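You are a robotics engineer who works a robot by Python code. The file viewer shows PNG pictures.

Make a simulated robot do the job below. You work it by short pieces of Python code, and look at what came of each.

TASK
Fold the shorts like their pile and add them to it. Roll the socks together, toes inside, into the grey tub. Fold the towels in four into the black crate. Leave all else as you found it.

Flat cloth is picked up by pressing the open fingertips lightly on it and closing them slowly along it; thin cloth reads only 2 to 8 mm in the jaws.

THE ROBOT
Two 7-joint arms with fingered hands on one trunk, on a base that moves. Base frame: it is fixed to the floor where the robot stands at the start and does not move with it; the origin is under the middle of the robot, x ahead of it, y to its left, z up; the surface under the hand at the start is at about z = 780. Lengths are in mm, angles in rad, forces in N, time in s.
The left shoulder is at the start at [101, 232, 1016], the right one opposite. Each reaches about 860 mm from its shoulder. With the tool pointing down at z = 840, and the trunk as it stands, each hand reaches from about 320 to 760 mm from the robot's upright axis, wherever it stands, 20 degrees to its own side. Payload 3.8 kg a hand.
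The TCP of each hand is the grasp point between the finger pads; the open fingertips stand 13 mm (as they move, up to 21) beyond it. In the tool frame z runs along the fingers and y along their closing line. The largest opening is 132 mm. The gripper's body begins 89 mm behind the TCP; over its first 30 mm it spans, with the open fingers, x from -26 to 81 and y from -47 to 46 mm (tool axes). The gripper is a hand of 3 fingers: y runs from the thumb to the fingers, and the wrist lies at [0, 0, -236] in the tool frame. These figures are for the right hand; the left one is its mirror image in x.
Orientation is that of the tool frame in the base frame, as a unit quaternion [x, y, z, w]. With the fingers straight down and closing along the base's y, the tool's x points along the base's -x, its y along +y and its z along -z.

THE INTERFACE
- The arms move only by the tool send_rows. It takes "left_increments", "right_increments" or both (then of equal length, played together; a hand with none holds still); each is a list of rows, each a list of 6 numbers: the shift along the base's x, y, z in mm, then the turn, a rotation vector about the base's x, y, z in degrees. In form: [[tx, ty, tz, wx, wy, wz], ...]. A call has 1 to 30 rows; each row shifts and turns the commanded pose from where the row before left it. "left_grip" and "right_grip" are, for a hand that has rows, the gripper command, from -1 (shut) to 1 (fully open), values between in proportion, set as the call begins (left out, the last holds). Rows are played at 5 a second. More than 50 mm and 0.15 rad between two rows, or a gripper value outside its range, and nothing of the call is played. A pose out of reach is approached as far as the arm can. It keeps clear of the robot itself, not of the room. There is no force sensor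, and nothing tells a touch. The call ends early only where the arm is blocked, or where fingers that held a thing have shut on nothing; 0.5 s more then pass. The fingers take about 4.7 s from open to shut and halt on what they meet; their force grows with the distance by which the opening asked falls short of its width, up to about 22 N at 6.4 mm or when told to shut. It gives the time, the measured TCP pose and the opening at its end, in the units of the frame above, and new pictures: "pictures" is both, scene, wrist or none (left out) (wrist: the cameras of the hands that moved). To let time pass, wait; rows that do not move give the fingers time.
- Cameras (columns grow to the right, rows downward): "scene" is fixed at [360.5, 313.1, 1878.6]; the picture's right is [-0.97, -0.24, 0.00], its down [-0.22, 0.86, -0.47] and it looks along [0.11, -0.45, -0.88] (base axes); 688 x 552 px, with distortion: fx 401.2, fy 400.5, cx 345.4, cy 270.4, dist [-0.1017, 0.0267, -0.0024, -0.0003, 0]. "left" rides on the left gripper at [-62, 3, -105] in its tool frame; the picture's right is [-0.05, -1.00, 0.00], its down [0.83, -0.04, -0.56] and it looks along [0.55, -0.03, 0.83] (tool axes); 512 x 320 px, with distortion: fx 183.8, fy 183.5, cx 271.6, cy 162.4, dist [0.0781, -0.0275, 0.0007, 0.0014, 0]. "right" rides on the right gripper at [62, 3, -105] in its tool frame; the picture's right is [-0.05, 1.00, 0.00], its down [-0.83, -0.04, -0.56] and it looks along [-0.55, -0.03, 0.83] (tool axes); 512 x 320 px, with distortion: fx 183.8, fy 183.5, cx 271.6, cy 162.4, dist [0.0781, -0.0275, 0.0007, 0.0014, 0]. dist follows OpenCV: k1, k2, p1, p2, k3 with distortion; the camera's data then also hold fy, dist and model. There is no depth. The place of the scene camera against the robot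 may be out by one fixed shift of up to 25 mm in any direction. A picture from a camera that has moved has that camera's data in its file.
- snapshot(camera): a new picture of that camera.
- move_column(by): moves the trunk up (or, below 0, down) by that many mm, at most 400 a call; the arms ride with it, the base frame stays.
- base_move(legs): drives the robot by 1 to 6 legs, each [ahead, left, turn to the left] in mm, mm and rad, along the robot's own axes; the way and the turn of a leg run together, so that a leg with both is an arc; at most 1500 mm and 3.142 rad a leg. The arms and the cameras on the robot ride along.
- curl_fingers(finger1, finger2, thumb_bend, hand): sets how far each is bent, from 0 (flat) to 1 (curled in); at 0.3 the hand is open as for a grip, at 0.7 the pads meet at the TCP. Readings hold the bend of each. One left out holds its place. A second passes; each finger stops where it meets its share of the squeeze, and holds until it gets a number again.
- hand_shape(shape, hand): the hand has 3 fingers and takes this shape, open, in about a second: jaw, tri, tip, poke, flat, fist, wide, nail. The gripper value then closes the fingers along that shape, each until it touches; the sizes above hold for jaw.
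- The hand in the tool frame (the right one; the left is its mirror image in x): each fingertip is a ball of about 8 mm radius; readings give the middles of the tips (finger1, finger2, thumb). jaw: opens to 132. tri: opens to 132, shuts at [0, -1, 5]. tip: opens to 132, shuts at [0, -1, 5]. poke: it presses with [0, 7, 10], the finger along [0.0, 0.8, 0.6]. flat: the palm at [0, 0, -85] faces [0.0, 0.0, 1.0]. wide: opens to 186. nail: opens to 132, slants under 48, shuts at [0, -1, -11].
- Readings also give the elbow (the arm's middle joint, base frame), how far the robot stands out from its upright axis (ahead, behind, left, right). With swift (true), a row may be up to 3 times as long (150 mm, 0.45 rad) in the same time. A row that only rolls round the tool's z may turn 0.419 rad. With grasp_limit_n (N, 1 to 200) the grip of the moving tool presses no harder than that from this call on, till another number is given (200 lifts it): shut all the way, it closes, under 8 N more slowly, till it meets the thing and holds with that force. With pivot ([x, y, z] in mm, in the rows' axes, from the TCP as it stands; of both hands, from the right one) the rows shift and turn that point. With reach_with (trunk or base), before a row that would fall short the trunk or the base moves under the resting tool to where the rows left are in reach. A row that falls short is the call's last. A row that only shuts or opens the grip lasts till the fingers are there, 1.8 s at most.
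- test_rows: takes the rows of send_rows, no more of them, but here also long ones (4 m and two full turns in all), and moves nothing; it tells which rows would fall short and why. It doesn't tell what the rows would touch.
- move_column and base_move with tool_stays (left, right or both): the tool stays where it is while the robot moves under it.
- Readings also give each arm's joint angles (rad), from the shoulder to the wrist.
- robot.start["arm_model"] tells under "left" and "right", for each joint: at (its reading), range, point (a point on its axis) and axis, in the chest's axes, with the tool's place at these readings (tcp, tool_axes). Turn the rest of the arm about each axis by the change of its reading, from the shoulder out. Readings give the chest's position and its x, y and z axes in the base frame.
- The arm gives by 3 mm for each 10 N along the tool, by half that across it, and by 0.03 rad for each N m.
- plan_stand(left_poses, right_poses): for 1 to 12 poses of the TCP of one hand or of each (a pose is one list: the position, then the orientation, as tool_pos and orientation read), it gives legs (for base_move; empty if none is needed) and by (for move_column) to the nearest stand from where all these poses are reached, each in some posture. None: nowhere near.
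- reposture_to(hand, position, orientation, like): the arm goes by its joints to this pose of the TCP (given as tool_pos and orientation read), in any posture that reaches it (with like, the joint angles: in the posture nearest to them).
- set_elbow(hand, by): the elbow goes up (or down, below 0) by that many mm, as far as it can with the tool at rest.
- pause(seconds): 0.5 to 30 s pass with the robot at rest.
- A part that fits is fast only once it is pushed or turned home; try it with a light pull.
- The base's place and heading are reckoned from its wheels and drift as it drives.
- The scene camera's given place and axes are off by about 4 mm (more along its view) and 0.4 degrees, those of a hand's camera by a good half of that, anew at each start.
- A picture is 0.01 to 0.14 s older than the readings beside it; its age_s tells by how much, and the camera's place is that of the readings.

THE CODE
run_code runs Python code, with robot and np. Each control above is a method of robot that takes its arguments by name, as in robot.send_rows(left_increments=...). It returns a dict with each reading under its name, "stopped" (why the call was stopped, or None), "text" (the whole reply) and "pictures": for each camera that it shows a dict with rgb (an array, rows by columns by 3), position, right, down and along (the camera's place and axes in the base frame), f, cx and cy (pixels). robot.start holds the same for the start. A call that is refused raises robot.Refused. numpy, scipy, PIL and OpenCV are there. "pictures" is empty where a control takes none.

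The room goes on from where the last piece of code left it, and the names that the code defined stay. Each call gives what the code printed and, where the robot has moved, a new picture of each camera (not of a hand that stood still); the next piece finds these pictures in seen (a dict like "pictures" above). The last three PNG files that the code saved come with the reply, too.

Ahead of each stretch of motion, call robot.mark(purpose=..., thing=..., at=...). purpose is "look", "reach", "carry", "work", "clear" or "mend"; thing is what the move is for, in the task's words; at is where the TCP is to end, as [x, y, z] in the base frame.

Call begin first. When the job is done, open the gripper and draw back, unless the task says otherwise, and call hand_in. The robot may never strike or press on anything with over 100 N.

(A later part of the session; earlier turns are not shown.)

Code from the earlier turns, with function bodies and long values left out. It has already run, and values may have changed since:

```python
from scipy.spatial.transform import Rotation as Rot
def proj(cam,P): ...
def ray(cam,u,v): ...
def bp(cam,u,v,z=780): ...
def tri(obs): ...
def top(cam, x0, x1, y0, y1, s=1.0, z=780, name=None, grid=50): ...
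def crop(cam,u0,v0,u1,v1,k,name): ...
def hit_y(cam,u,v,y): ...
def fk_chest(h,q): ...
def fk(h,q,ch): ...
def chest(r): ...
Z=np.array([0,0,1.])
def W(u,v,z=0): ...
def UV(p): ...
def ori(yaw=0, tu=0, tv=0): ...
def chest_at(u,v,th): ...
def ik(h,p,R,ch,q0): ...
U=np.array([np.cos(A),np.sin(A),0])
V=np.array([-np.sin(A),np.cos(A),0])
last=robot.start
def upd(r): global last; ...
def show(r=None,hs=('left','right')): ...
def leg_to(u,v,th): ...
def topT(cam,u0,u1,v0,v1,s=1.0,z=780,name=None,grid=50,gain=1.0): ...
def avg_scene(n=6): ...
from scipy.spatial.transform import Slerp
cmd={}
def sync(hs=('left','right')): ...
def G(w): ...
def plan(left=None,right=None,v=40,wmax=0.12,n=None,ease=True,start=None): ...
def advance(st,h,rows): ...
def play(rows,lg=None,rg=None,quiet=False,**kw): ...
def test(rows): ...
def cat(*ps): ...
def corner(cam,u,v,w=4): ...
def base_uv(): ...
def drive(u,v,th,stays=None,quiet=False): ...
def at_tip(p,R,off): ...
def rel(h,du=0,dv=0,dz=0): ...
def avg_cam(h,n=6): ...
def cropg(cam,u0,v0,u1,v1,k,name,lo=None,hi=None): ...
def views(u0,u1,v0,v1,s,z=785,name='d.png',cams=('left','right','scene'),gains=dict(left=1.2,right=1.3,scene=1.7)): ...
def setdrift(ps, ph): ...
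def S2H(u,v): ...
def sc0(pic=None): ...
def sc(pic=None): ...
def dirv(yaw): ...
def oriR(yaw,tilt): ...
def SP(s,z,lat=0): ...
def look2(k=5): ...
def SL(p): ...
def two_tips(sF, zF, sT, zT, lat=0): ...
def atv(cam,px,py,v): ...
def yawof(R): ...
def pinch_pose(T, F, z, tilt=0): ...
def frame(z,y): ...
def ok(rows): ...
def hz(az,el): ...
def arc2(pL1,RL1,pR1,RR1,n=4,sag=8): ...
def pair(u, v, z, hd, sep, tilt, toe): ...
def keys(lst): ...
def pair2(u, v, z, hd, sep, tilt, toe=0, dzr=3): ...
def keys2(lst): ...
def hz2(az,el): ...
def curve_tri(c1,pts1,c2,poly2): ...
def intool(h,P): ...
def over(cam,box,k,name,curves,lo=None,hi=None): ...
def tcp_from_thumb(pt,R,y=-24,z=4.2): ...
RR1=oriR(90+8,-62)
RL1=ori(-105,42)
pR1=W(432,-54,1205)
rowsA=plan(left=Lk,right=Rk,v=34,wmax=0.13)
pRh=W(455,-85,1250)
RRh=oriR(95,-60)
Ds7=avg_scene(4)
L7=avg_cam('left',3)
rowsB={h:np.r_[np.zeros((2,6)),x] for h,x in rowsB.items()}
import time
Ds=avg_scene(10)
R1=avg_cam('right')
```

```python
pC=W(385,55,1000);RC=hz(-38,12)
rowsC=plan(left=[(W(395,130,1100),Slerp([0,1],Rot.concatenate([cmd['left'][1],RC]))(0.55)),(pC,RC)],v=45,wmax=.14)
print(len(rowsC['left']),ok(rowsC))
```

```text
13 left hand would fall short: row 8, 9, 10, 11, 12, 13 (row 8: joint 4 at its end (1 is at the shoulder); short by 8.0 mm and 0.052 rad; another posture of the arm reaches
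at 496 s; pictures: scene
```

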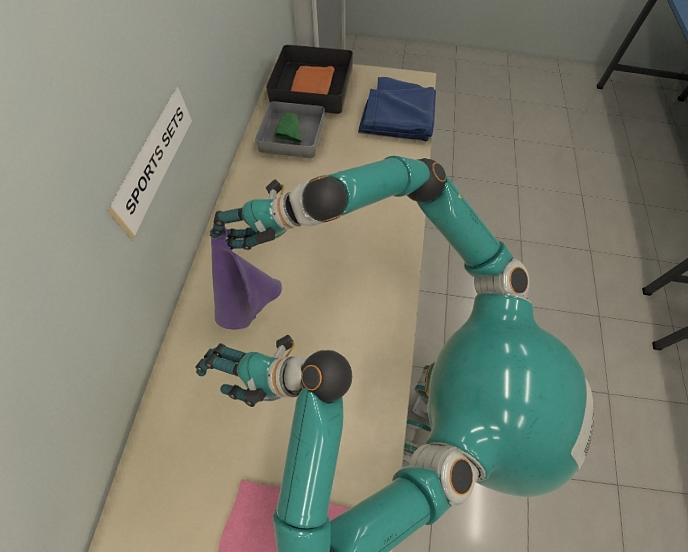

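```python
time.sleep(3.0)
Ds=avg_scene(10);R1=avg_cam('right')
cropg(Ds,190,200,330,350,7,'s0.png',lo=20,hi=160);cropg(R1,220,0,512,240,4,'r.png',lo=10,hi=220)
for px in [(232,327),(215,320),(250,322),(281,288),(265,305)]:
    d=ray(Ds,*px);c=Ds['position'];g=cmd['right'][0]
    out=[]
    for L in (240,280,320,380):
        b=(c-g)@d;k=-b+np.sqrt(b*b-((c-g)@(c-g)-L*L));out.append(UV(c+k*d).round())
    print(px,out)
```

```text
(232, 327) [array([ 460.,   19., 1034.]), array([476.,   3., 985.]), array([491., -12., 941.]), array([513., -32., 878.])]
(215, 320) [array([ 503.,    7., 1033.]), array([520.,  -8., 989.]), array([536., -23., 947.]), array([560., -43., 887.])]
(250, 322) [array([ 424.,    0., 1028.]), array([438., -17., 979.]), array([451., -32., 934.]), array([470., -54., 872.])]
(281, 288) [array([ 370.,  -93., 1026.]), array([ 380., -113.,  982.]), array([ 389., -132.,  940.]), array([ 403., -158.,  881.])]
(265, 305) [array([ 400.,  -48., 1019.]), array([412., -66., 974.]), array([423., -83., 932.]), array([ 439., -107.,  871.])]
at 496 s; pictures: s0.png, r.png
```

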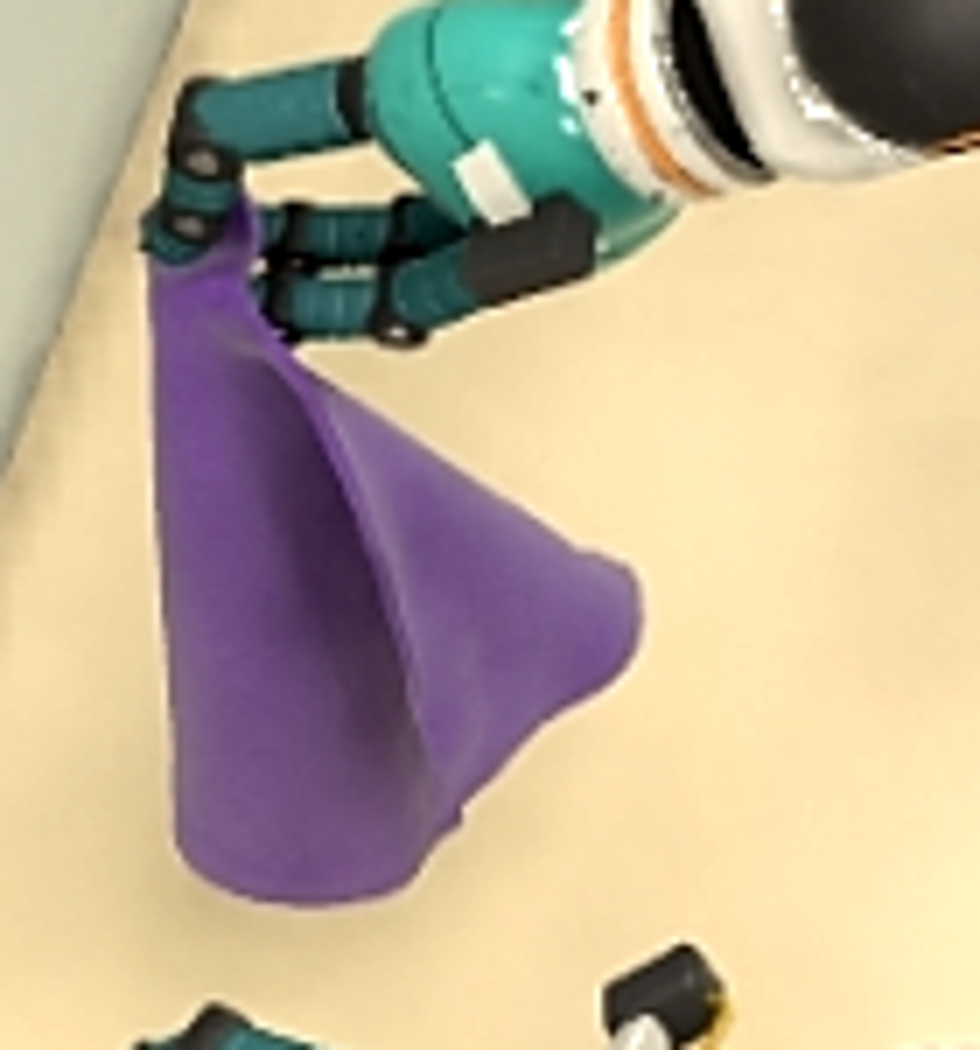

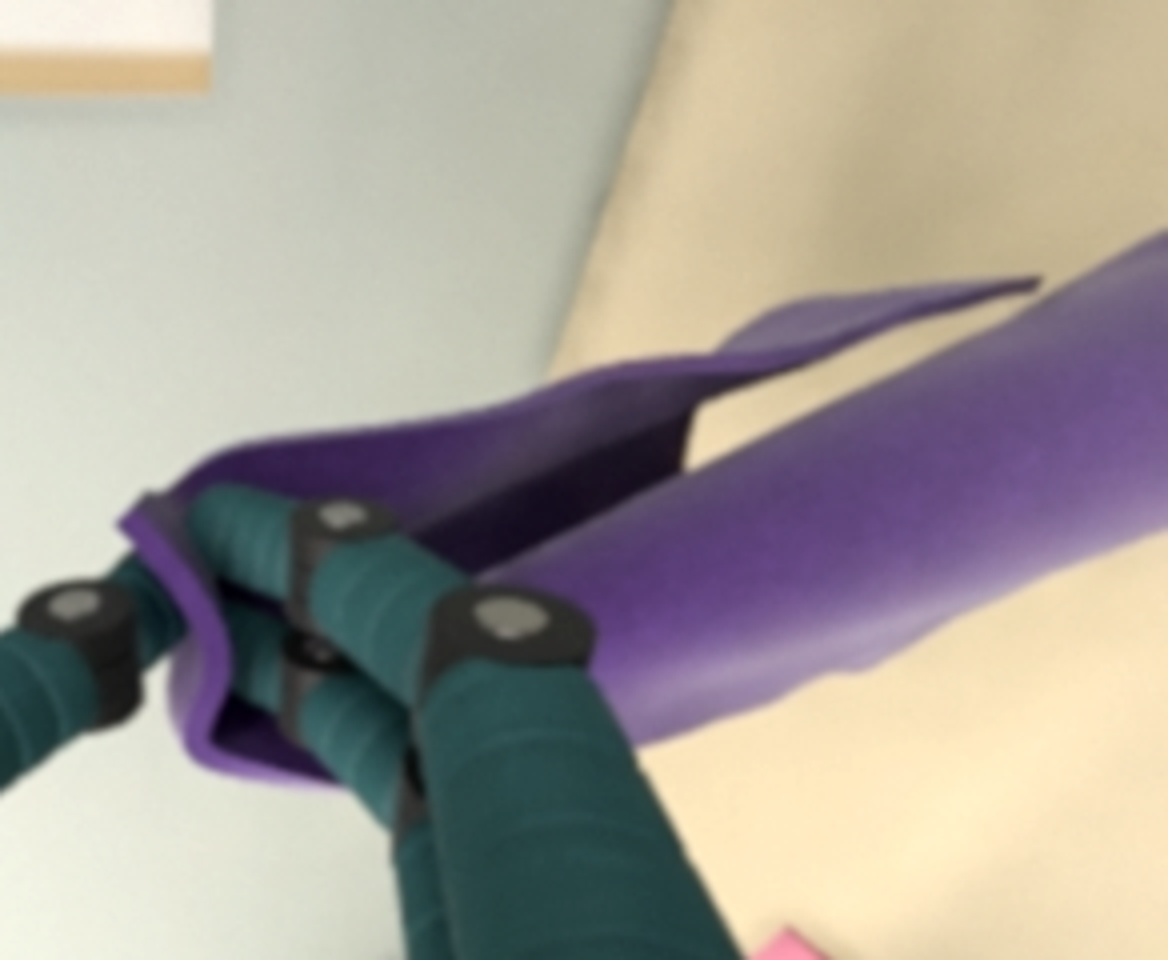

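```python
pC=W(372,-35,1005);RC=hz(-38,16)
pRh=W(445,-165,1245);RRh=oriR(130,-66)
sl=lambda a,b,t:Slerp([0,1],Rot.concatenate([a,b]))(t)
rowsC=plan(left=[(W(405,70,1110),sl(cmd['left'][1],RC,.5)),(pC,RC)],right=[((cmd['right'][0]+pRh)/2,sl(cmd['right'][1],RRh,.5)),(pRh,RRh)],v=40,wmax=.13)
res=ok(rowsC);print(len(rowsC['left']),res)
```

```text
14 right hand would fall short: row 10, 11, 12, 13 (row 10: joint 7 at its end (1 is at the shoulder); short by 3.0 mm and 0.017 rad; another posture of the arm reaches the
at 496 s; pictures: scene
```

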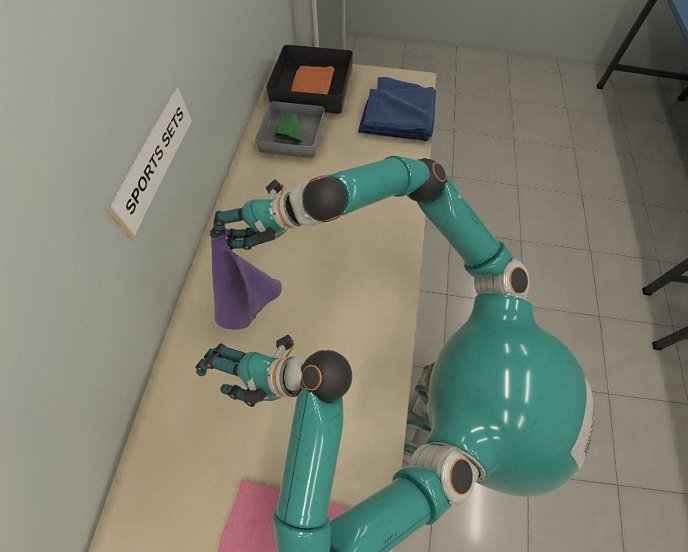

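```python
for (pu,pv,pz),yaw,tl in [((445,-160,1240),124,-60),((440,-160,1240),122,-66),((440,-150,1235),126,-64),((440,-160,1240),120,-60)]:
    pRh=W(pu,pv,pz);RRh=oriR(yaw,tl)
    rowsC=plan(left=[(W(405,70,1110),sl(cmd['left'][1],RC,.5)),(pC,RC)],right=[((cmd['right'][0]+pRh)/2,sl(cmd['right'][1],RRh,.5)),(pRh,RRh)],v=40,wmax=.13)
    print((pu,pv,pz),yaw,tl,ok(rowsC))
```

```text
(445, -160, 1240) 124 -60 right hand would fall short: row 12, 13 (row 12: joint 7 at its end (1 is at the shoulder); short by 6.0 mm and 0.035 rad; another posture of the arm reaches the last pos
(440, -160, 1240) 122 -66 ok
(440, -150, 1235) 126 -64 right hand would fall short: row 12, 13 (row 12: joint 7 at its end (1 is at the shoulder); short by 5.0 mm and 0.035 rad; another posture of the arm reaches the last pos
(440, -160, 1240) 120 -60 right hand would fall short: row 13 (row 13: joint 7 at its end (1 is at the shoulder); short by 3.0 mm and 0.017 rad; another posture of the arm reaches the last pose; w
at 496 s; pictures: scene
```

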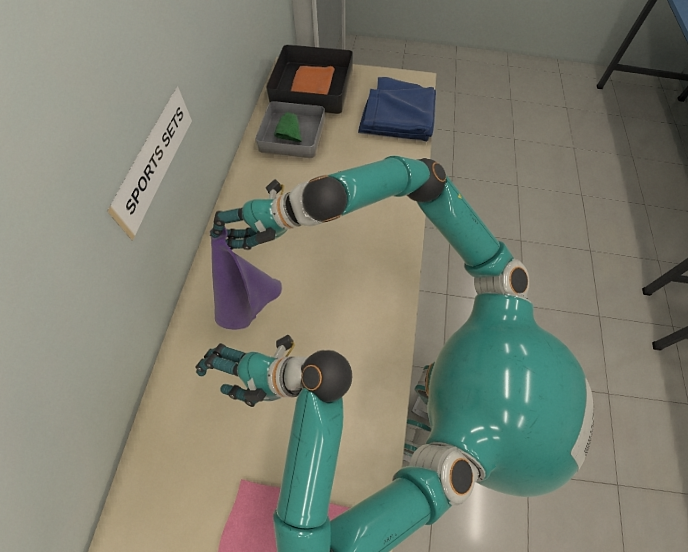

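```python
pRh=W(440,-160,1240);RRh=oriR(122,-66)
pC=W(378,-22,1005)
rowsC=plan(left=[(W(405,75,1110),sl(cmd['left'][1],RC,.5)),(pC,RC)],right=[((cmd['right'][0]+pRh)/2,sl(cmd['right'][1],RRh,.5)),(pRh,RRh)],v=40,wmax=.13)
res=ok(rowsC);print(res)
if res=='ok':
    robot.mark(purpose='reach',thing='towels',at=W(390,-100,985).tolist())
    r=play(rowsC)
    time.sleep(3.5)
```

```text
ok
t=499.2 N=14 left uvz=[ 377.7  -23.1 1004.2] err=[-0.3 -1.1 -0.8] [0.1 0.2 0. ] w=42.0 q=[ 2.43  1.35 -1.61  2.44 -2.65  1.15 -3.01] tips=[[-11.3, 27.9, 4.7], [12.2, 27.8, 5.4], [0.4, -30.6, 3.3]]
t=499.2 N=14 right uvz=[ 441.2 -157.1 1239. ] err=[ 1.2  2.9 -1. ] [ 0.1  0.5 -1.9] w=0.0 q=[ 2.32  0.98 -0.72  1.3   1.55 -1.22 -3.01] tips=[[12.8, 6.4, 6.0], [-12.2, 4.6, 6.0], [-0.3, -7.0, 3.9]]
at 499 s; pictures: scene, right, left
```

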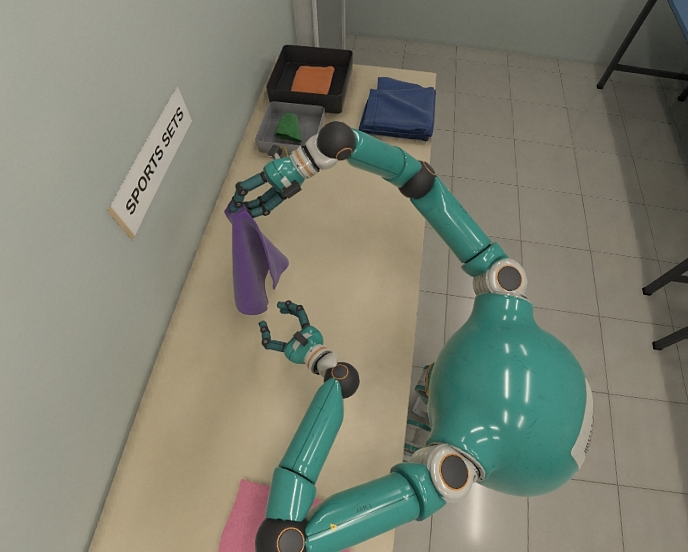

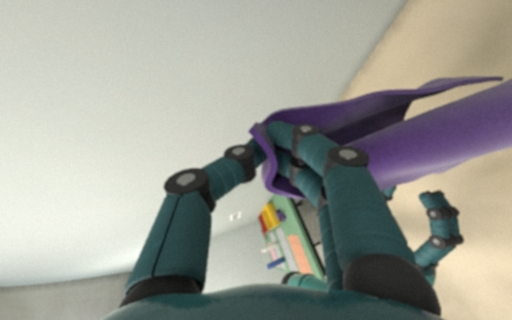

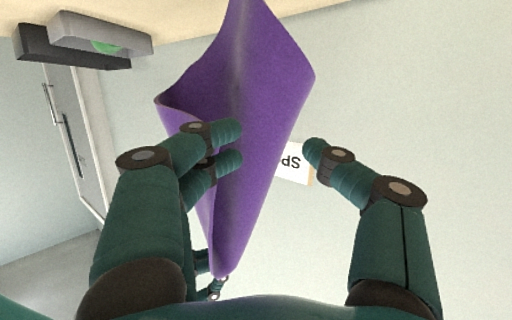

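```python
Ds=avg_scene(10);R1=avg_cam('right');L1=avg_cam('left')
cropg(Ds,200,180,340,330,7,'s0.png',lo=20,hi=160);cropg(R1,220,0,512,240,4,'r.png',lo=10,hi=220);cropg(L1,0,0,512,320,2,'l.png',lo=10,hi=220)
```

```text
at 503 s; pictures: s0.png, r.png, l.png
```

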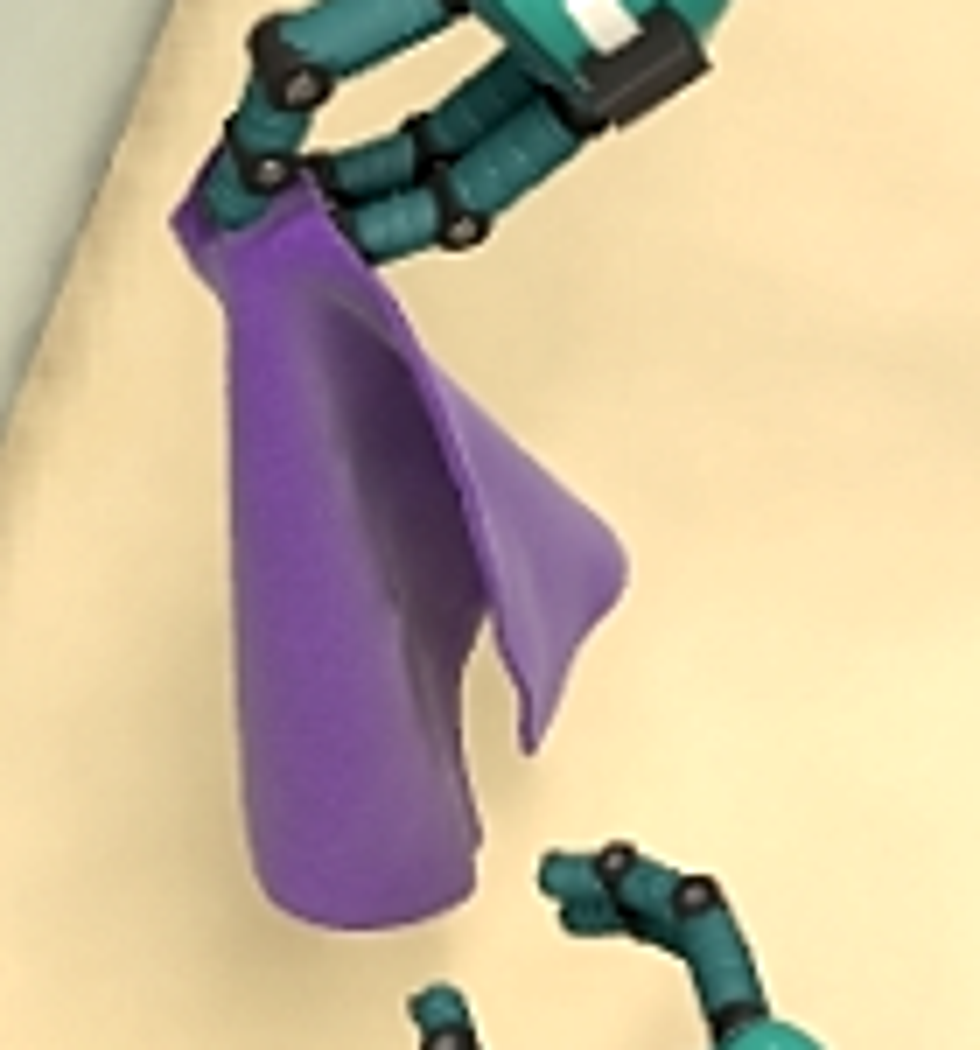

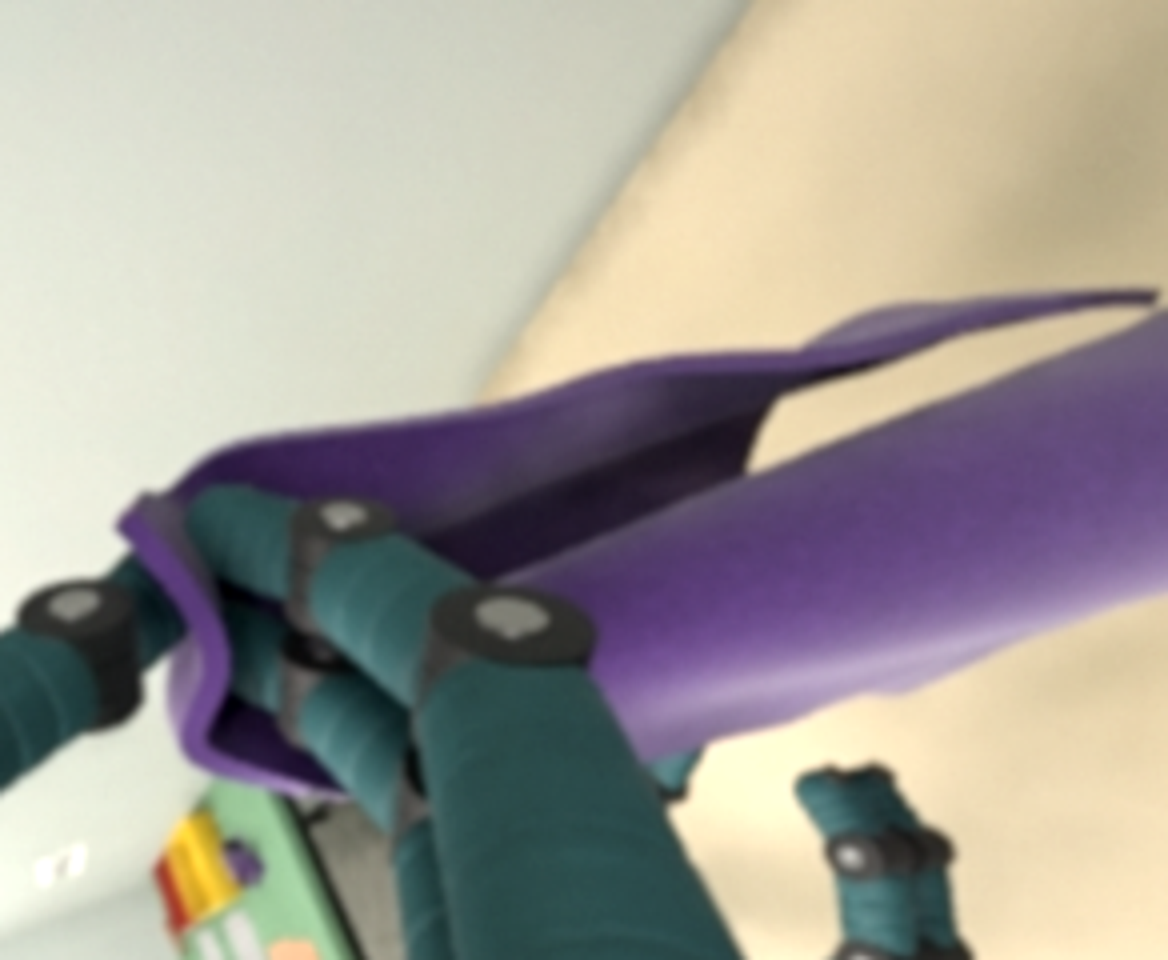

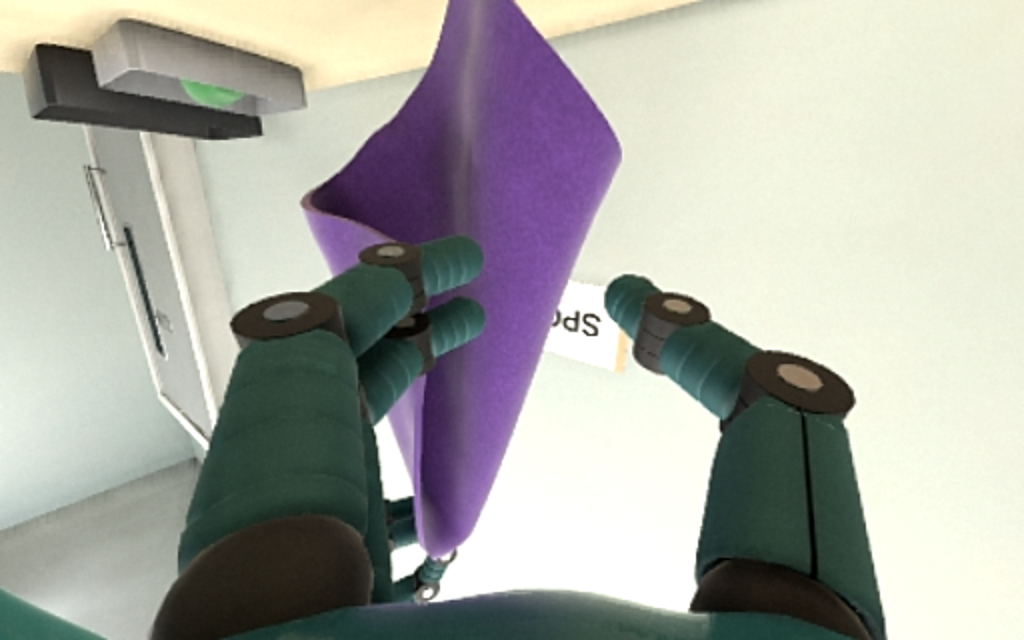

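```python
for l in [(212,129),(213,133),(210,127)]:
    p,e=tri([(L1,*l),(Ds,275,287)]);print(l,UV(p).round(),e,np.linalg.norm(p-np.array(last['right_tool_pos'])).round())
p,e=tri([(L1,152,102),(Ds,289,261)]);print('fold',UV(p).round(),e)
p,e=tri([(L1,310,77),(Ds,237,305)]);print('lobe',UV(p).round(),e)
Rl=Rot.from_quat(last['left_orientation']);pl=np.array(last['left_tool_pos'])
for t in last['left_fingertips']:
    P=pl+Rl.apply(t);print(UV(P).round(1),'Ds',((proj(Ds,P)+.5-[200,180])*7).round(),'R1',((proj(R1,P)+.5-[220,0])*4).round())
curve_tri(L1,[(211,190),(209,220),(210,250)],Ds,[(275,287),(274.5,278),(270,268),(266,250),(260,232),(252,216)])
cropg(L1,140,80,280,290,5,'l.png',lo=10,hi=200)
```

```text
(212, 129) [ 391. -105. 1000.] [0.3, 0.3] 250.0
(213, 133) [ 390. -104. 1003.] [0.6, 0.6] 247.0
(210, 127) [ 391. -107.  998.] [0.5, 0.5] 251.0
fold [ 376. -191.  980.] [2.2, 2.2]
lobe [493. -65. 944.] [4.8, 4.8]
[361.6 -45.9 992. ] Ds [583. 928.] R1 [903. 786.]
[ 367.3  -50.3 1014.4] Ds [559. 889.] R1 [858. 788.]
[ 399.1   -1.  1003.7] Ds [ 442. 1028.] R1 [705. 746.]
(211, 190) [274.6 280.2] [ 381.  -97. 1057.] [0.0, 0.0]
(209, 220) [268.6 261.5] [ 391. -118. 1106.] [0.0, 0.0]
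(210, 250) [267.4 256.5] [ 386. -111. 1140.] [0.0, 0.0]
at 503 s; pictures: l.png
```

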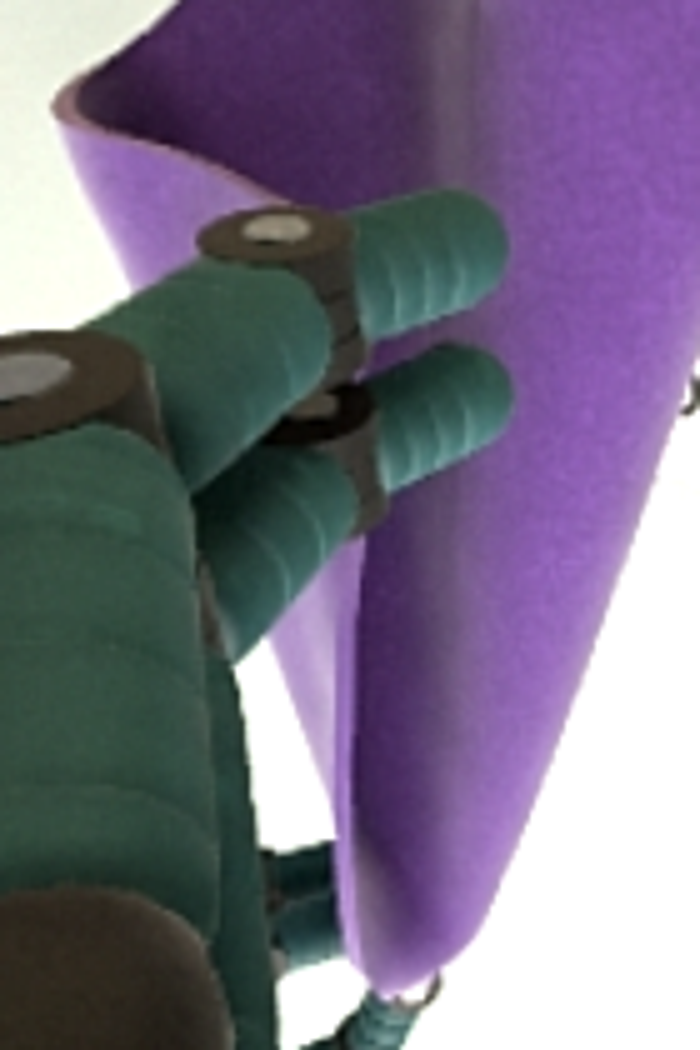

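```python
RG=hz(-38,16)
pG=W(379,-131,1019)
rows=plan(left=[(W(383,-70,1016),RG),(pG,RG)],v=30)
print(len(rows['left']),ok(rows))
```

```text
6 ok
at 503 s; pictures: scene
```

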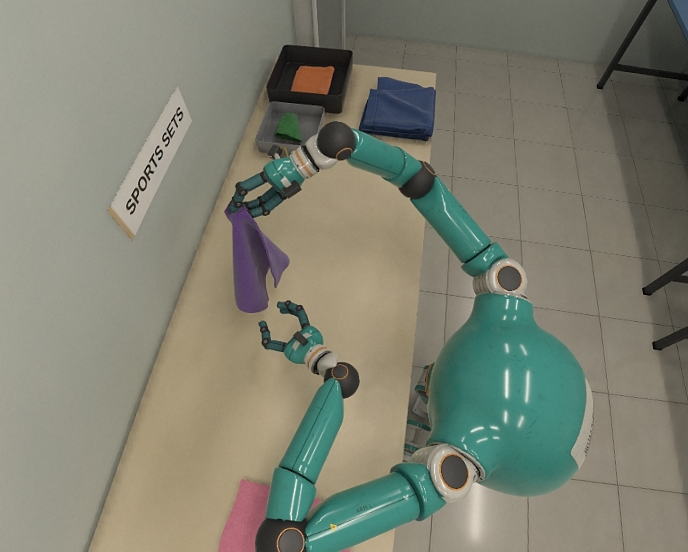

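```python
r=play(rows)
time.sleep(0.5)
Ds2=avg_scene(6);L2=avg_cam('left')
cropg(Ds2,220,220,340,340,8,'s0.png',lo=20,hi=160);cropg(L2,170,40,380,240,5,'l.png',lo=10,hi=220)
```

```text
t=504.9 N=6 left uvz=[ 378.1 -133.2 1018.3] err=[-0.9 -2.2 -0.7] [-0.   0.2  0. ] w=42.0 q=[ 2.56  0.98 -1.68  2.16 -2.58  1.2  -2.92] tips=[[-11.3, 27.9, 4.7], [12.2, 27.8, 5.4], [0.4, -30.6, 3.3]]
at 505 s; pictures: scene, left, s0.png, l.png
```

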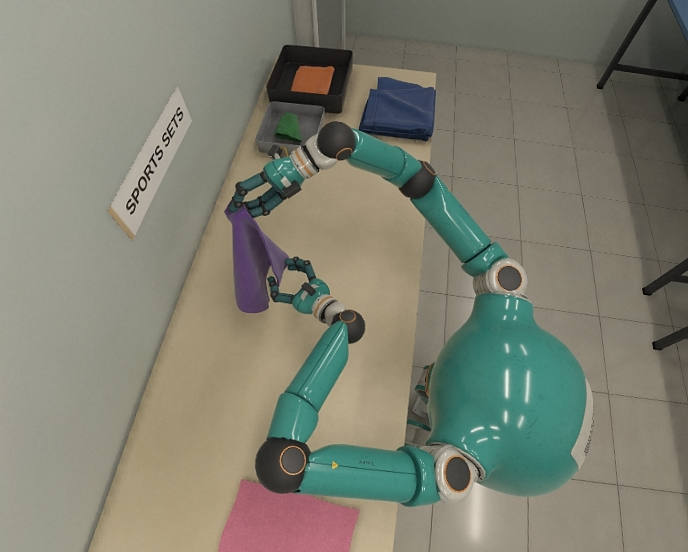

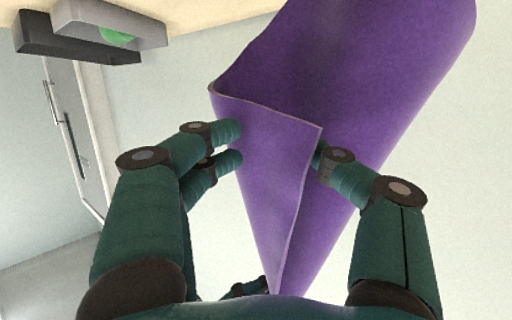

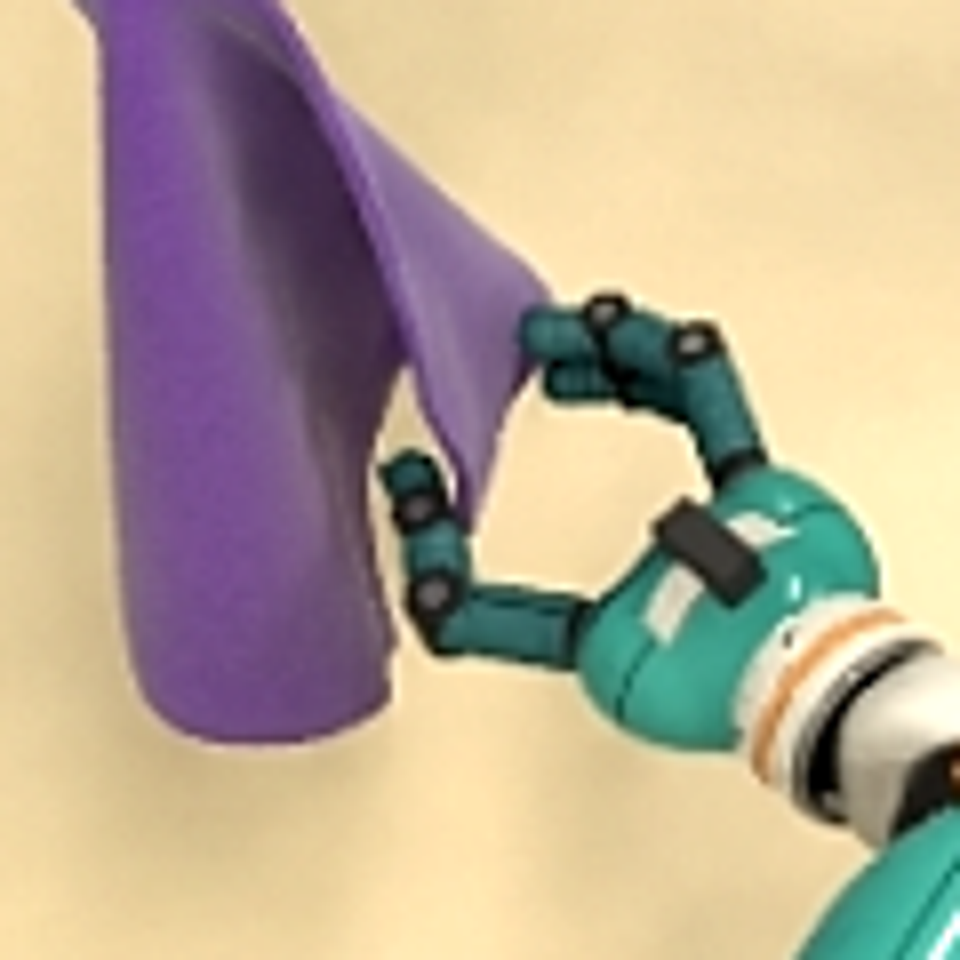

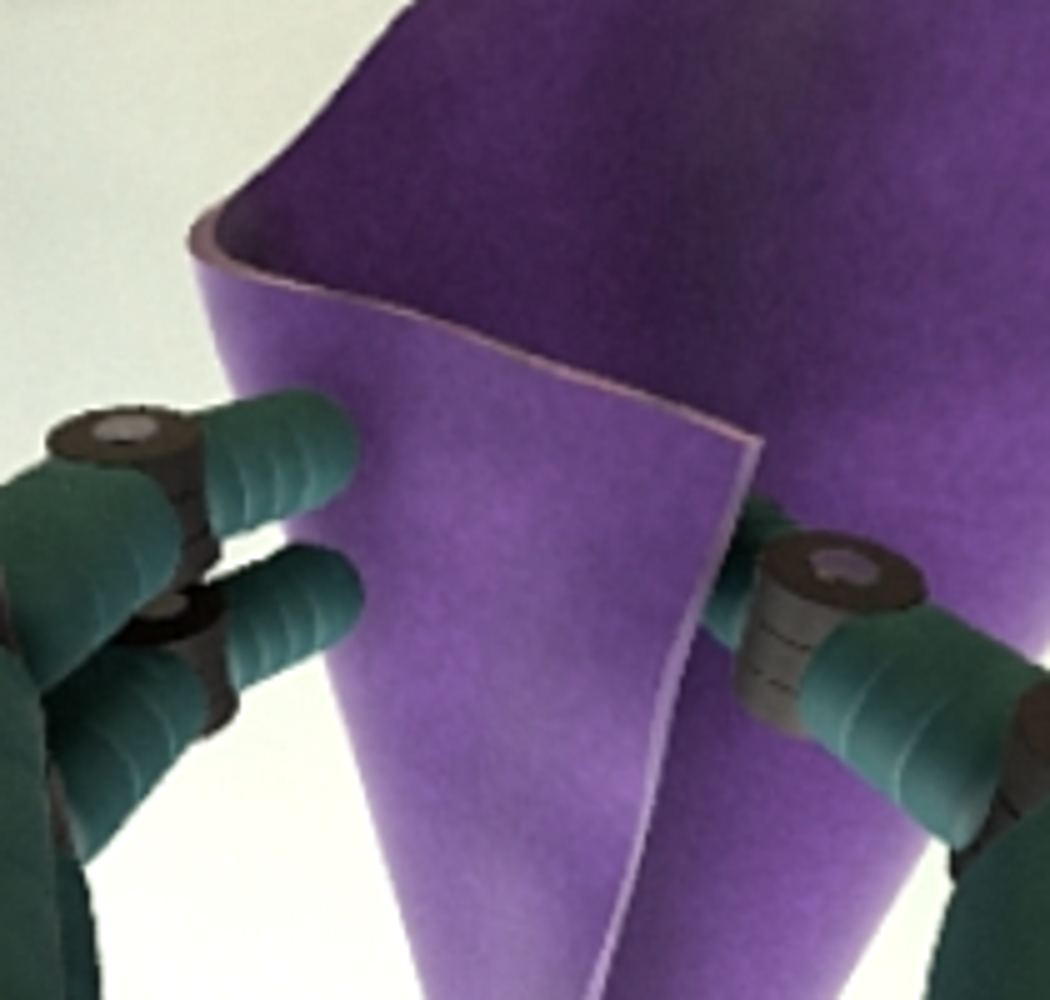

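```python
p,e=tri([(L2,322,127.5),(Ds2,278.5,289.4)]);print(UV(p).round(),e,intool('left',p))
R=cmd['left'][1]
rows=plan(left=[(cmd['left'][0]+R.apply([0,-3,2]),R)],n=5,ease=False)
rows['left']=np.r_[rows['left'],np.zeros((4,6))]
r=play(rows,lg=0)
Ds3=avg_scene(6);L3=avg_cam('left')
cropg(Ds3,220,220,340,340,8,'s0.png',lo=20,hi=160);cropg(L3,170,40,380,240,5,'l.png',lo=10,hi=220)
```

```text
[ 381. -102.  999.] [1.0, 1.0] [-23.5 -26.5 -11.1]
t=509.5 N=9 left uvz=[ 382.3 -131.7 1018.4] err=[-0.1 -1.8 -0. ] [-0.   0.2  0. ] w=0.0 q=[ 2.56  0.98 -1.68  2.15 -2.58  1.18 -2.92] tips=[[-12.0, 3.3, 6.9], [12.1, 5.0, 6.6], [0.3, -10.3, 5.0]]
at 510 s; pictures: scene, left, s0.png, l.png
```

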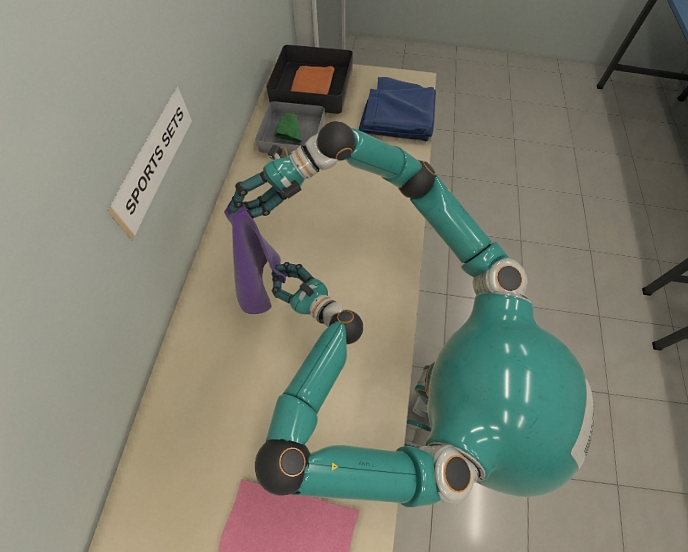

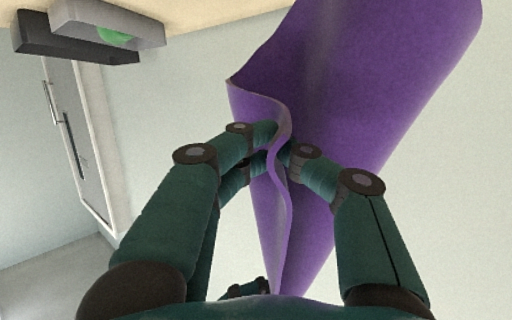

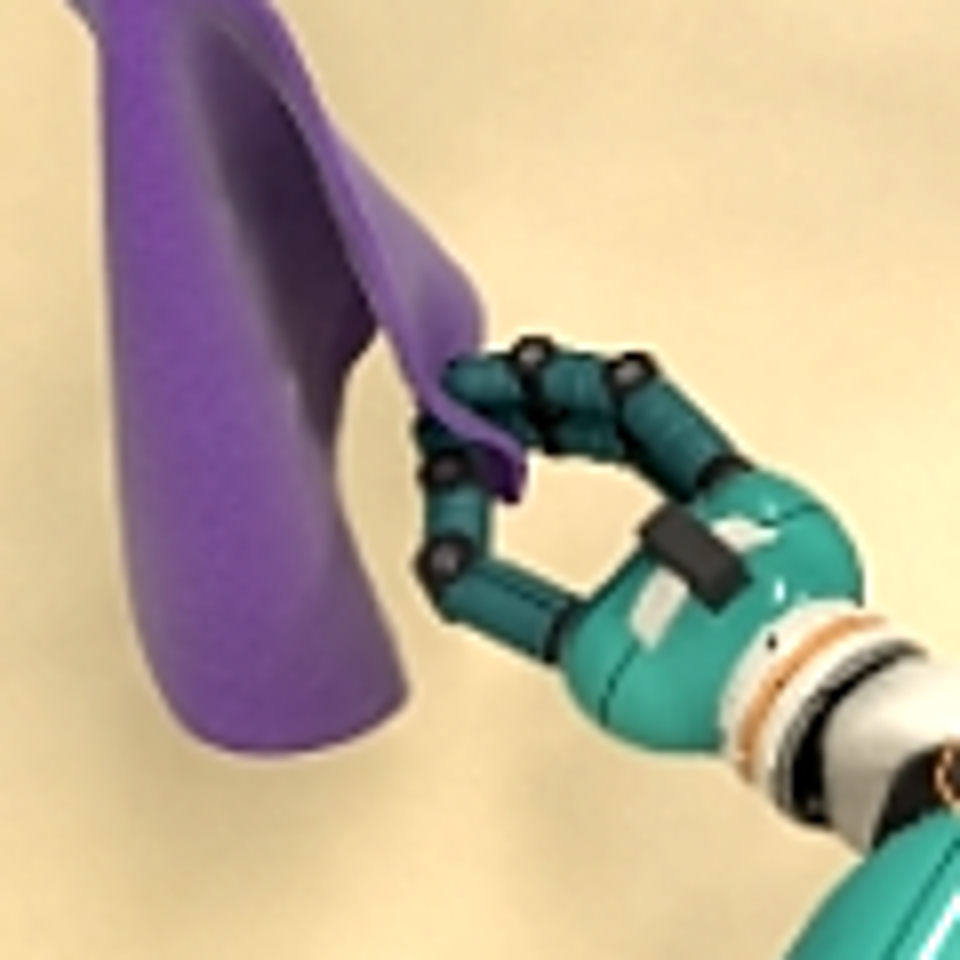

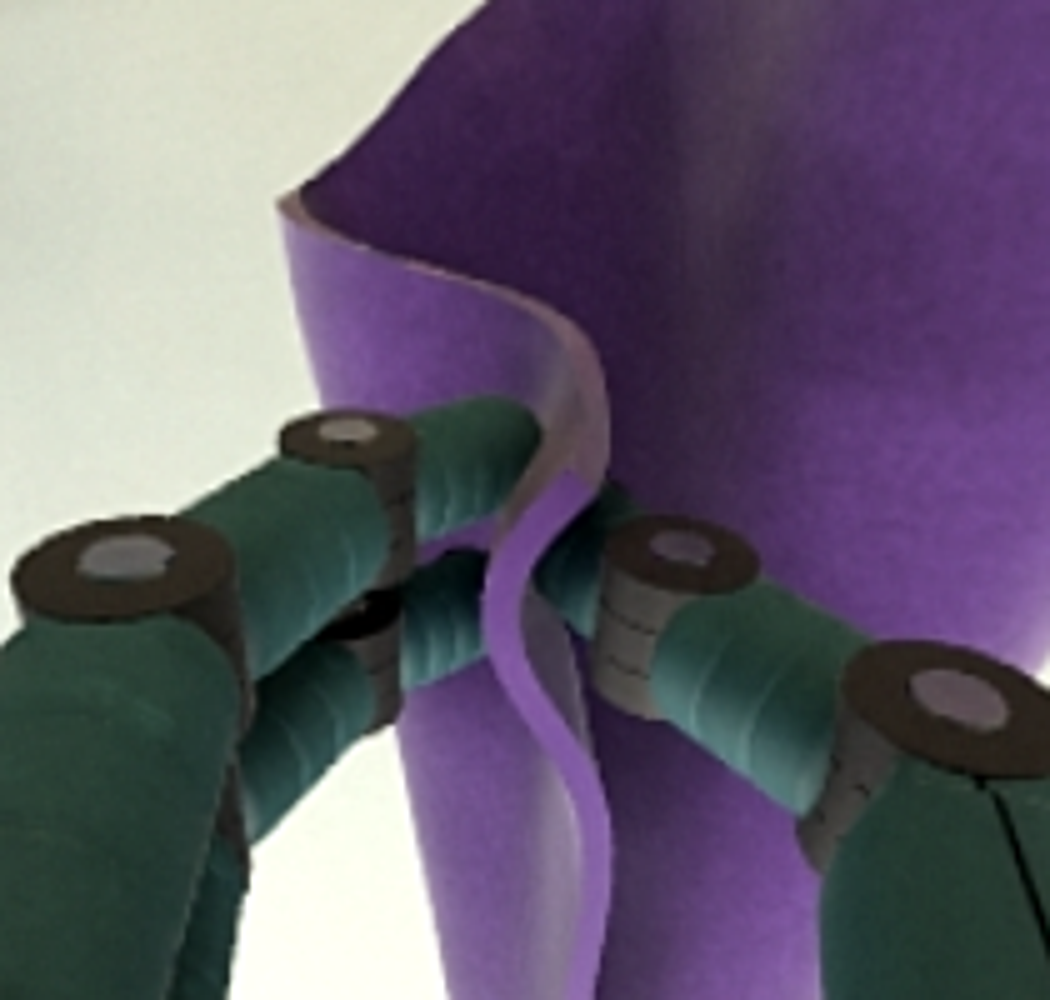

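```python
print(np.linalg.norm(cmd['left'][0]-cmd['right'][0]))
def tryseq(hd,u0,v0,toe=8):
    (pL1,RL1),(pR1,RR1)=pair2(u0,v0,1090,hd,232,-52,toe)
    Lk,Rk=arc2(pL1,RL1,pR1,RR1,n=4,sag=8)
    rA=plan(left=Lk,right=Rk,v=38,wmax=.13)
    c,s=np.cos(np.radians(hd)),np.sin(np.radians(hd))
    K=[(0,1045,-52),(43,1029,-52),(93,1012,-50),(143,982,-48),(205,915,-42),(190,880,-38),(140,850,-35),(100,812,-33)]
    k=keys2([(u0+d*c,v0+d*s,z,hd,232,t,toe) for d,z,t in K])
    rB=plan(**k,v=40,start={'left':(pL1,RL1),'right':(pR1,RR1)})
    return rA,rB
for hd,u0,v0 in [(0,280,-90),(10,280,-120),(5,300,-110),(-10,280,-60)]:
    rA,rB=tryseq(hd,u0,v0)
    print(hd,u0,v0,len(rA['left']),len(rB['left']),ok(rA),'|',ok(cat(rA,rB)))
```

```text
230.90684007749084
0 280 -90 13 13 left hand would fall short: row 3, 4, 5, 6, 7, 8, 9, 10, 11, 12, 13 (row 3: joint 1, 7 at its end (1 is at the shoulder); short by 5.0 mm and 0.035 rad; another posture o | left hand would fall short: row 3, 4, 5, 6, 7, 8, 9, 10, 11, 12, 13 (row 3: joint 1, 7 at its end (1 is at the shoulder); short by 5.0 mm and 0.035 rad; another posture o
10 280 -120 13 13 left hand would fall short: row 3, 4, 5, 6, 7, 8, 9, 10, 11, 12, 13 (row 3: joint 1, 7 at its end (1 is at the shoulder); short by 5.0 mm and 0.035 rad; another posture o | left hand would fall short: row 3, 4, 5, 6, 7, 8, 9, 10, 11, 12, 13 (row 3: joint 1, 7 at its end (1 is at the shoulder); short by 5.0 mm and 0.035 rad; another posture o
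5 300 -110 13 13 left hand would fall short: row 3, 4, 5, 6, 7, 8, 9, 10, 11, 12, 13 (row 3: joint 1, 7 at its end (1 is at the shoulder); short by 5.0 mm and 0.035 rad; another posture o | left hand would fall short: row 3, 4, 5, 6, 7, 8, 9, 10, 11, 12, 13 (row 3: joint 1, 7 at its end (1 is at the shoulder); short by 5.0 mm and 0.035 rad; another posture o
-10 280 -60 13 13 left hand would fall short: row 3, 4, 5, 6, 7, 8, 9, 10, 11, 12, 13 (row 3: joint 1, 7 at its end (1 is at the shoulder); short by 6.0 mm and 0.035 rad; another posture o | left hand would fall short: row 3, 4, 5, 6, 7, 8, 9, 10, 11, 12, 13 (row 3: joint 1, 7 at its end (1 is at the shoulder); short by 6.0 mm and 0.035 rad; another posture o
at 510 s; pictures: scene
```

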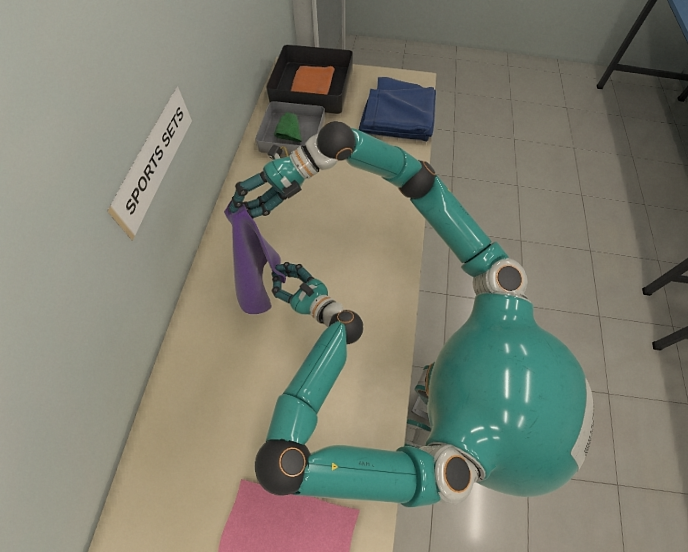

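```python
am=robot.start['arm_model'];print(am['left'] if isinstance(am['left'],str) else {k:(v if k!='joints' else '') for k,v in am['left'].items()})
print({k:v for k,v in last.items() if 'chest' in k})
```

```text
{'at': [2.45027, 1.22121, -1.45159, 1.71618, -1.16152, 1.7017, -0.51766], 'range': [[-1.15192, 2.96706], [-0.40143, 2.56563], [-2.56563, 2.56563], [0.03491, 2.51327], [-2.86234, 2.86234], [-2.00713, 2.00713], [-3.00197, 3.00197]], 'point': [[20.0, 173.9, 0.0], [33.0, 232.2, 34.5], [70.3, 292.5, 100.3], [169.5, 410.1, 268.0], [216.1, 343.3, 325.5], [287.4, 169.6, 401.1], [316.6, 169.7, 354.4]], 'axis': [[0.0, -0.9553, -0.2955], [-0.7704, -0.1884, 0.609], [-0.3856, -0.623, -0.6806], [0.8253, 0.0968, -0.5563], [-0.3523, 0.8583, -0.3732], [0.7333, 0.5009, 0.4598], [-0.5306, -0.0013, 0.8476]], 'slides': [False, False, False, False, False, False, False], 'tcp': [412.8, 169.9, 200.7], 'tool_axes': [[-0.8476, -0.007, -0.5306], [-0.0066, 1.0, -0.0026], [0.5306, 0.0013, -0.8476]]}
{'chest position': [125.5, 48.1, 1004.6], 'chest axes': [[0.8246, -0.1846, -0.5348], [0.2184, 0.9759, 0.0], [0.5219, -0.1168, 0.845]]}
at 510 s; pictures: none, as the robot has not moved
```

```python
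from scipy.optimize import least_squares
def fk(h,q,st=None):
    st=st or last
    m=am[h];R=np.eye(3);t=np.zeros(3);pts=[]
    for i in range(7):
        a=np.array(m['axis'][i]);p=np.array(m['point'][i])
        pts.append(R@p+t)
        Ri=Rot.from_rotvec(a/np.linalg.norm(a)*(q[i]-m['at'][i])).as_matrix()
        t=R@(p-Ri@p)+t;R=R@Ri
    C=np.array(st['chest axes']).T;c=np.array(st['chest position'])
    return C@(R@np.array(m['tcp'])+t)+c,Rot.from_matrix(C@R@np.array(m['tool_axes']).T),[C@p+c for p in pts]
for h in ('left','right'):
    p,R,pts=fk(h,last[h+'_joint angles']);print(h,(p-last[h+'_tool_pos']).round(1),(R*Rot.from_quat(last[h+'_orientation']).inv()).magnitude().round(3),UV(pts[3]).round(),UV(pts[5]).round())
def ik(h,p,R,q0,st=None,wreg=2.0,marg=0.03):
    rg=np.array(am[h]['range']);q0=np.clip(q0,rg[:,0]+marg+1e-6,rg[:,1]-marg-1e-6)
    def f(q):
        pp,RR,_=fk(h,q,st);return np.r_[pp-p,200*(RR*R.inv()).as_rotvec(),wreg*(q-q0)]
    s=least_squares(f,q0,bounds=(rg[:,0]+marg,rg[:,1]-marg));e=s.fun
    return s.x,np.linalg.norm(e[:3]),np.linalg.norm(e[3:6])/200
qL=np.array(last['left_joint angles'])
for pos in [(330,-30,1080),(400,-130,1000),(400,-130,830)]:
  print(pos)
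  for az in (-10,-40,-70):
    for el in (30,50,70):
        best=None
        for roll in range(-30,91,15):
            R=hz(az,el)*Rot.from_rotvec([0,0,np.radians(roll)])
            q,ep,er=ik('left',W(*pos),R,qL)
            if ep<2 and er<.02: best=(roll,q.round(2),R)
        if best:
            x=best[2].apply([1,0,0]);print('  ',az,el,'max roll',best[0],best[1],'x az',np.degrees(np.arctan2(x@V,x@U)).round(),'x el',np.degrees(np.arcsin(x[2])).round())
        else: print('  ',az,el,None)
```

```text
Traceback (most recent call last):
  File "code203", line 14, in <module>
    p,R,pts=fk(h,last[h+'_joint angles']);print(h,(p-last[h+'_tool_pos']).round(1),(R*Rot.from_quat(last[h+'_orientation']).inv()).magnitude().round(3),UV(pts[3]).round(),UV(pts[5]).round())
                                                                                   ^^^^^^^^^^^^^^^^^^^^^^^^^^^^^^^^^^^^^^^^^^^^^^^^^^^^^^^^^^^^^^^^^
AttributeError: 'float' object has no attribute 'round'
at 510 s; pictures: none, as the robot has not moved
```

```python
for h in ('left','right'):
    p,R,pts=fk(h,last[h+'_joint angles']);print(h,(p-last[h+'_tool_pos']).round(1),round((R*Rot.from_quat(last[h+'_orientation']).inv()).magnitude(),3),UV(pts[3]).round(),UV(pts[5]).round())
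def ik(h,p,R,q0,st=None,wreg=2.0,marg=0.03):
    rg=np.array(am[h]['range']);q0=np.clip(q0,rg[:,0]+marg+1e-6,rg[:,1]-marg-1e-6)
    def f(q):
        pp,RR,_=fk(h,q,st);return np.r_[pp-p,200*(RR*R.inv()).as_rotvec(),wreg*(q-q0)]
    s=least_squares(f,q0,bounds=(rg[:,0]+marg,rg[:,1]-marg),max_nfev=40);e=s.fun
    return s.x,np.linalg.norm(e[:3]),np.linalg.norm(e[3:6])/200
qL=np.array(last['left_joint angles'])
print((hz(-38,16)*Rot.from_rotvec([0,0,np.radians(60)])).apply([1,0,0])@np.c_[U,V,Z])
for pos in [(330,-30,1080),(400,-130,830)]:
  print(pos)
  for az in (-10,-40,-70):
    for el in (30,50,70):
        best=None
        for roll in range(-45,91,15):
            R=hz(az,el)*Rot.from_rotvec([0,0,np.radians(roll)])
            q,ep,er=ik('left',W(*pos),R,qL)
            if ep<2 and er<.02: best=(roll,q.round(2),R)
            elif best: break
        if best:
            x=best[2].apply([1,0,0]);print('  ',az,el,'max roll',best[0],best[1],'x az',np.degrees(np.arctan2(x@V,x@U)).round(),'x el',np.degrees(np.arcsin(x[2])).round())
        else: print('  ',az,el,None)
```

```text
left [-0.1 -0.1  0.8] 0.001 [ 272.  289. 1162.] [ 203.    8. 1085.]
right [-0.1  0.3 -0.2] 0.002 [  76. -376. 1123.] [ 255. -265. 1336.]
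[-0.42 -0.77  0.48]
(330, -30, 1080)
   -10 30 max roll 0 [ 2.84  0.97 -1.56  2.15 -1.87  1.67 -2.87] x az -10.0 x el 60.0
   -10 50 max roll -15 [ 2.78  0.98 -1.44  1.88 -1.56  1.67 -2.86] x az 9.0 x el 38.0
   -10 70 max roll -30 [ 2.7   0.91 -1.35  1.57 -1.32  1.79 -2.81] x az 22.0 x el 17.0
   -40 30 max roll -30 [ 2.72  1.32 -1.47  2.29 -1.91  1.18 -2.83] x az 9.0 x el 49.0
   -40 50 max roll -45 [ 2.68  1.2  -1.36  1.98 -1.49  1.38 -2.88] x az 13.0 x el 27.0
   -40 70 None
   -70 30 None
   -70 50 None
   -70 70 None
(400, -130, 830)
   -10 30 max roll 45 [ 2.84  0.25 -2.39  1.81 -2.1   1.03 -2.97] x az -73.0 x el 38.0
   -10 50 max roll 15 [ 2.86  0.38 -2.37  1.68 -1.63  0.77 -2.97] x az -29.0 x el 38.0
   -10 70 max roll -15 [ 2.41  0.62 -1.69  1.43 -1.58  1.28 -2.97] x az 6.0 x el 19.0
   -40 30 max roll 45 [ 2.77  0.57 -2.44  2.02 -2.83  0.82 -2.97] x az -103.0 x el 38.0
   -40 50 max roll 15 [ 2.92  0.49 -2.54  1.83 -2.13  0.32 -2.97] x az -59.0 x el 38.0
   -40 70 None
   -70 30 max roll -15 [ 2.26  1.07 -1.88  1.91 -2.78  0.29 -2.97] x az -42.0 x el 57.0
   -70 50 max roll 15 [ 2.82  0.68 -2.54  1.73 -2.83 -0.09 -2.89] x az -89.0 x el 38.0
   -70 70 None
at 510 s; pictures: none, as the robot has not moved
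```

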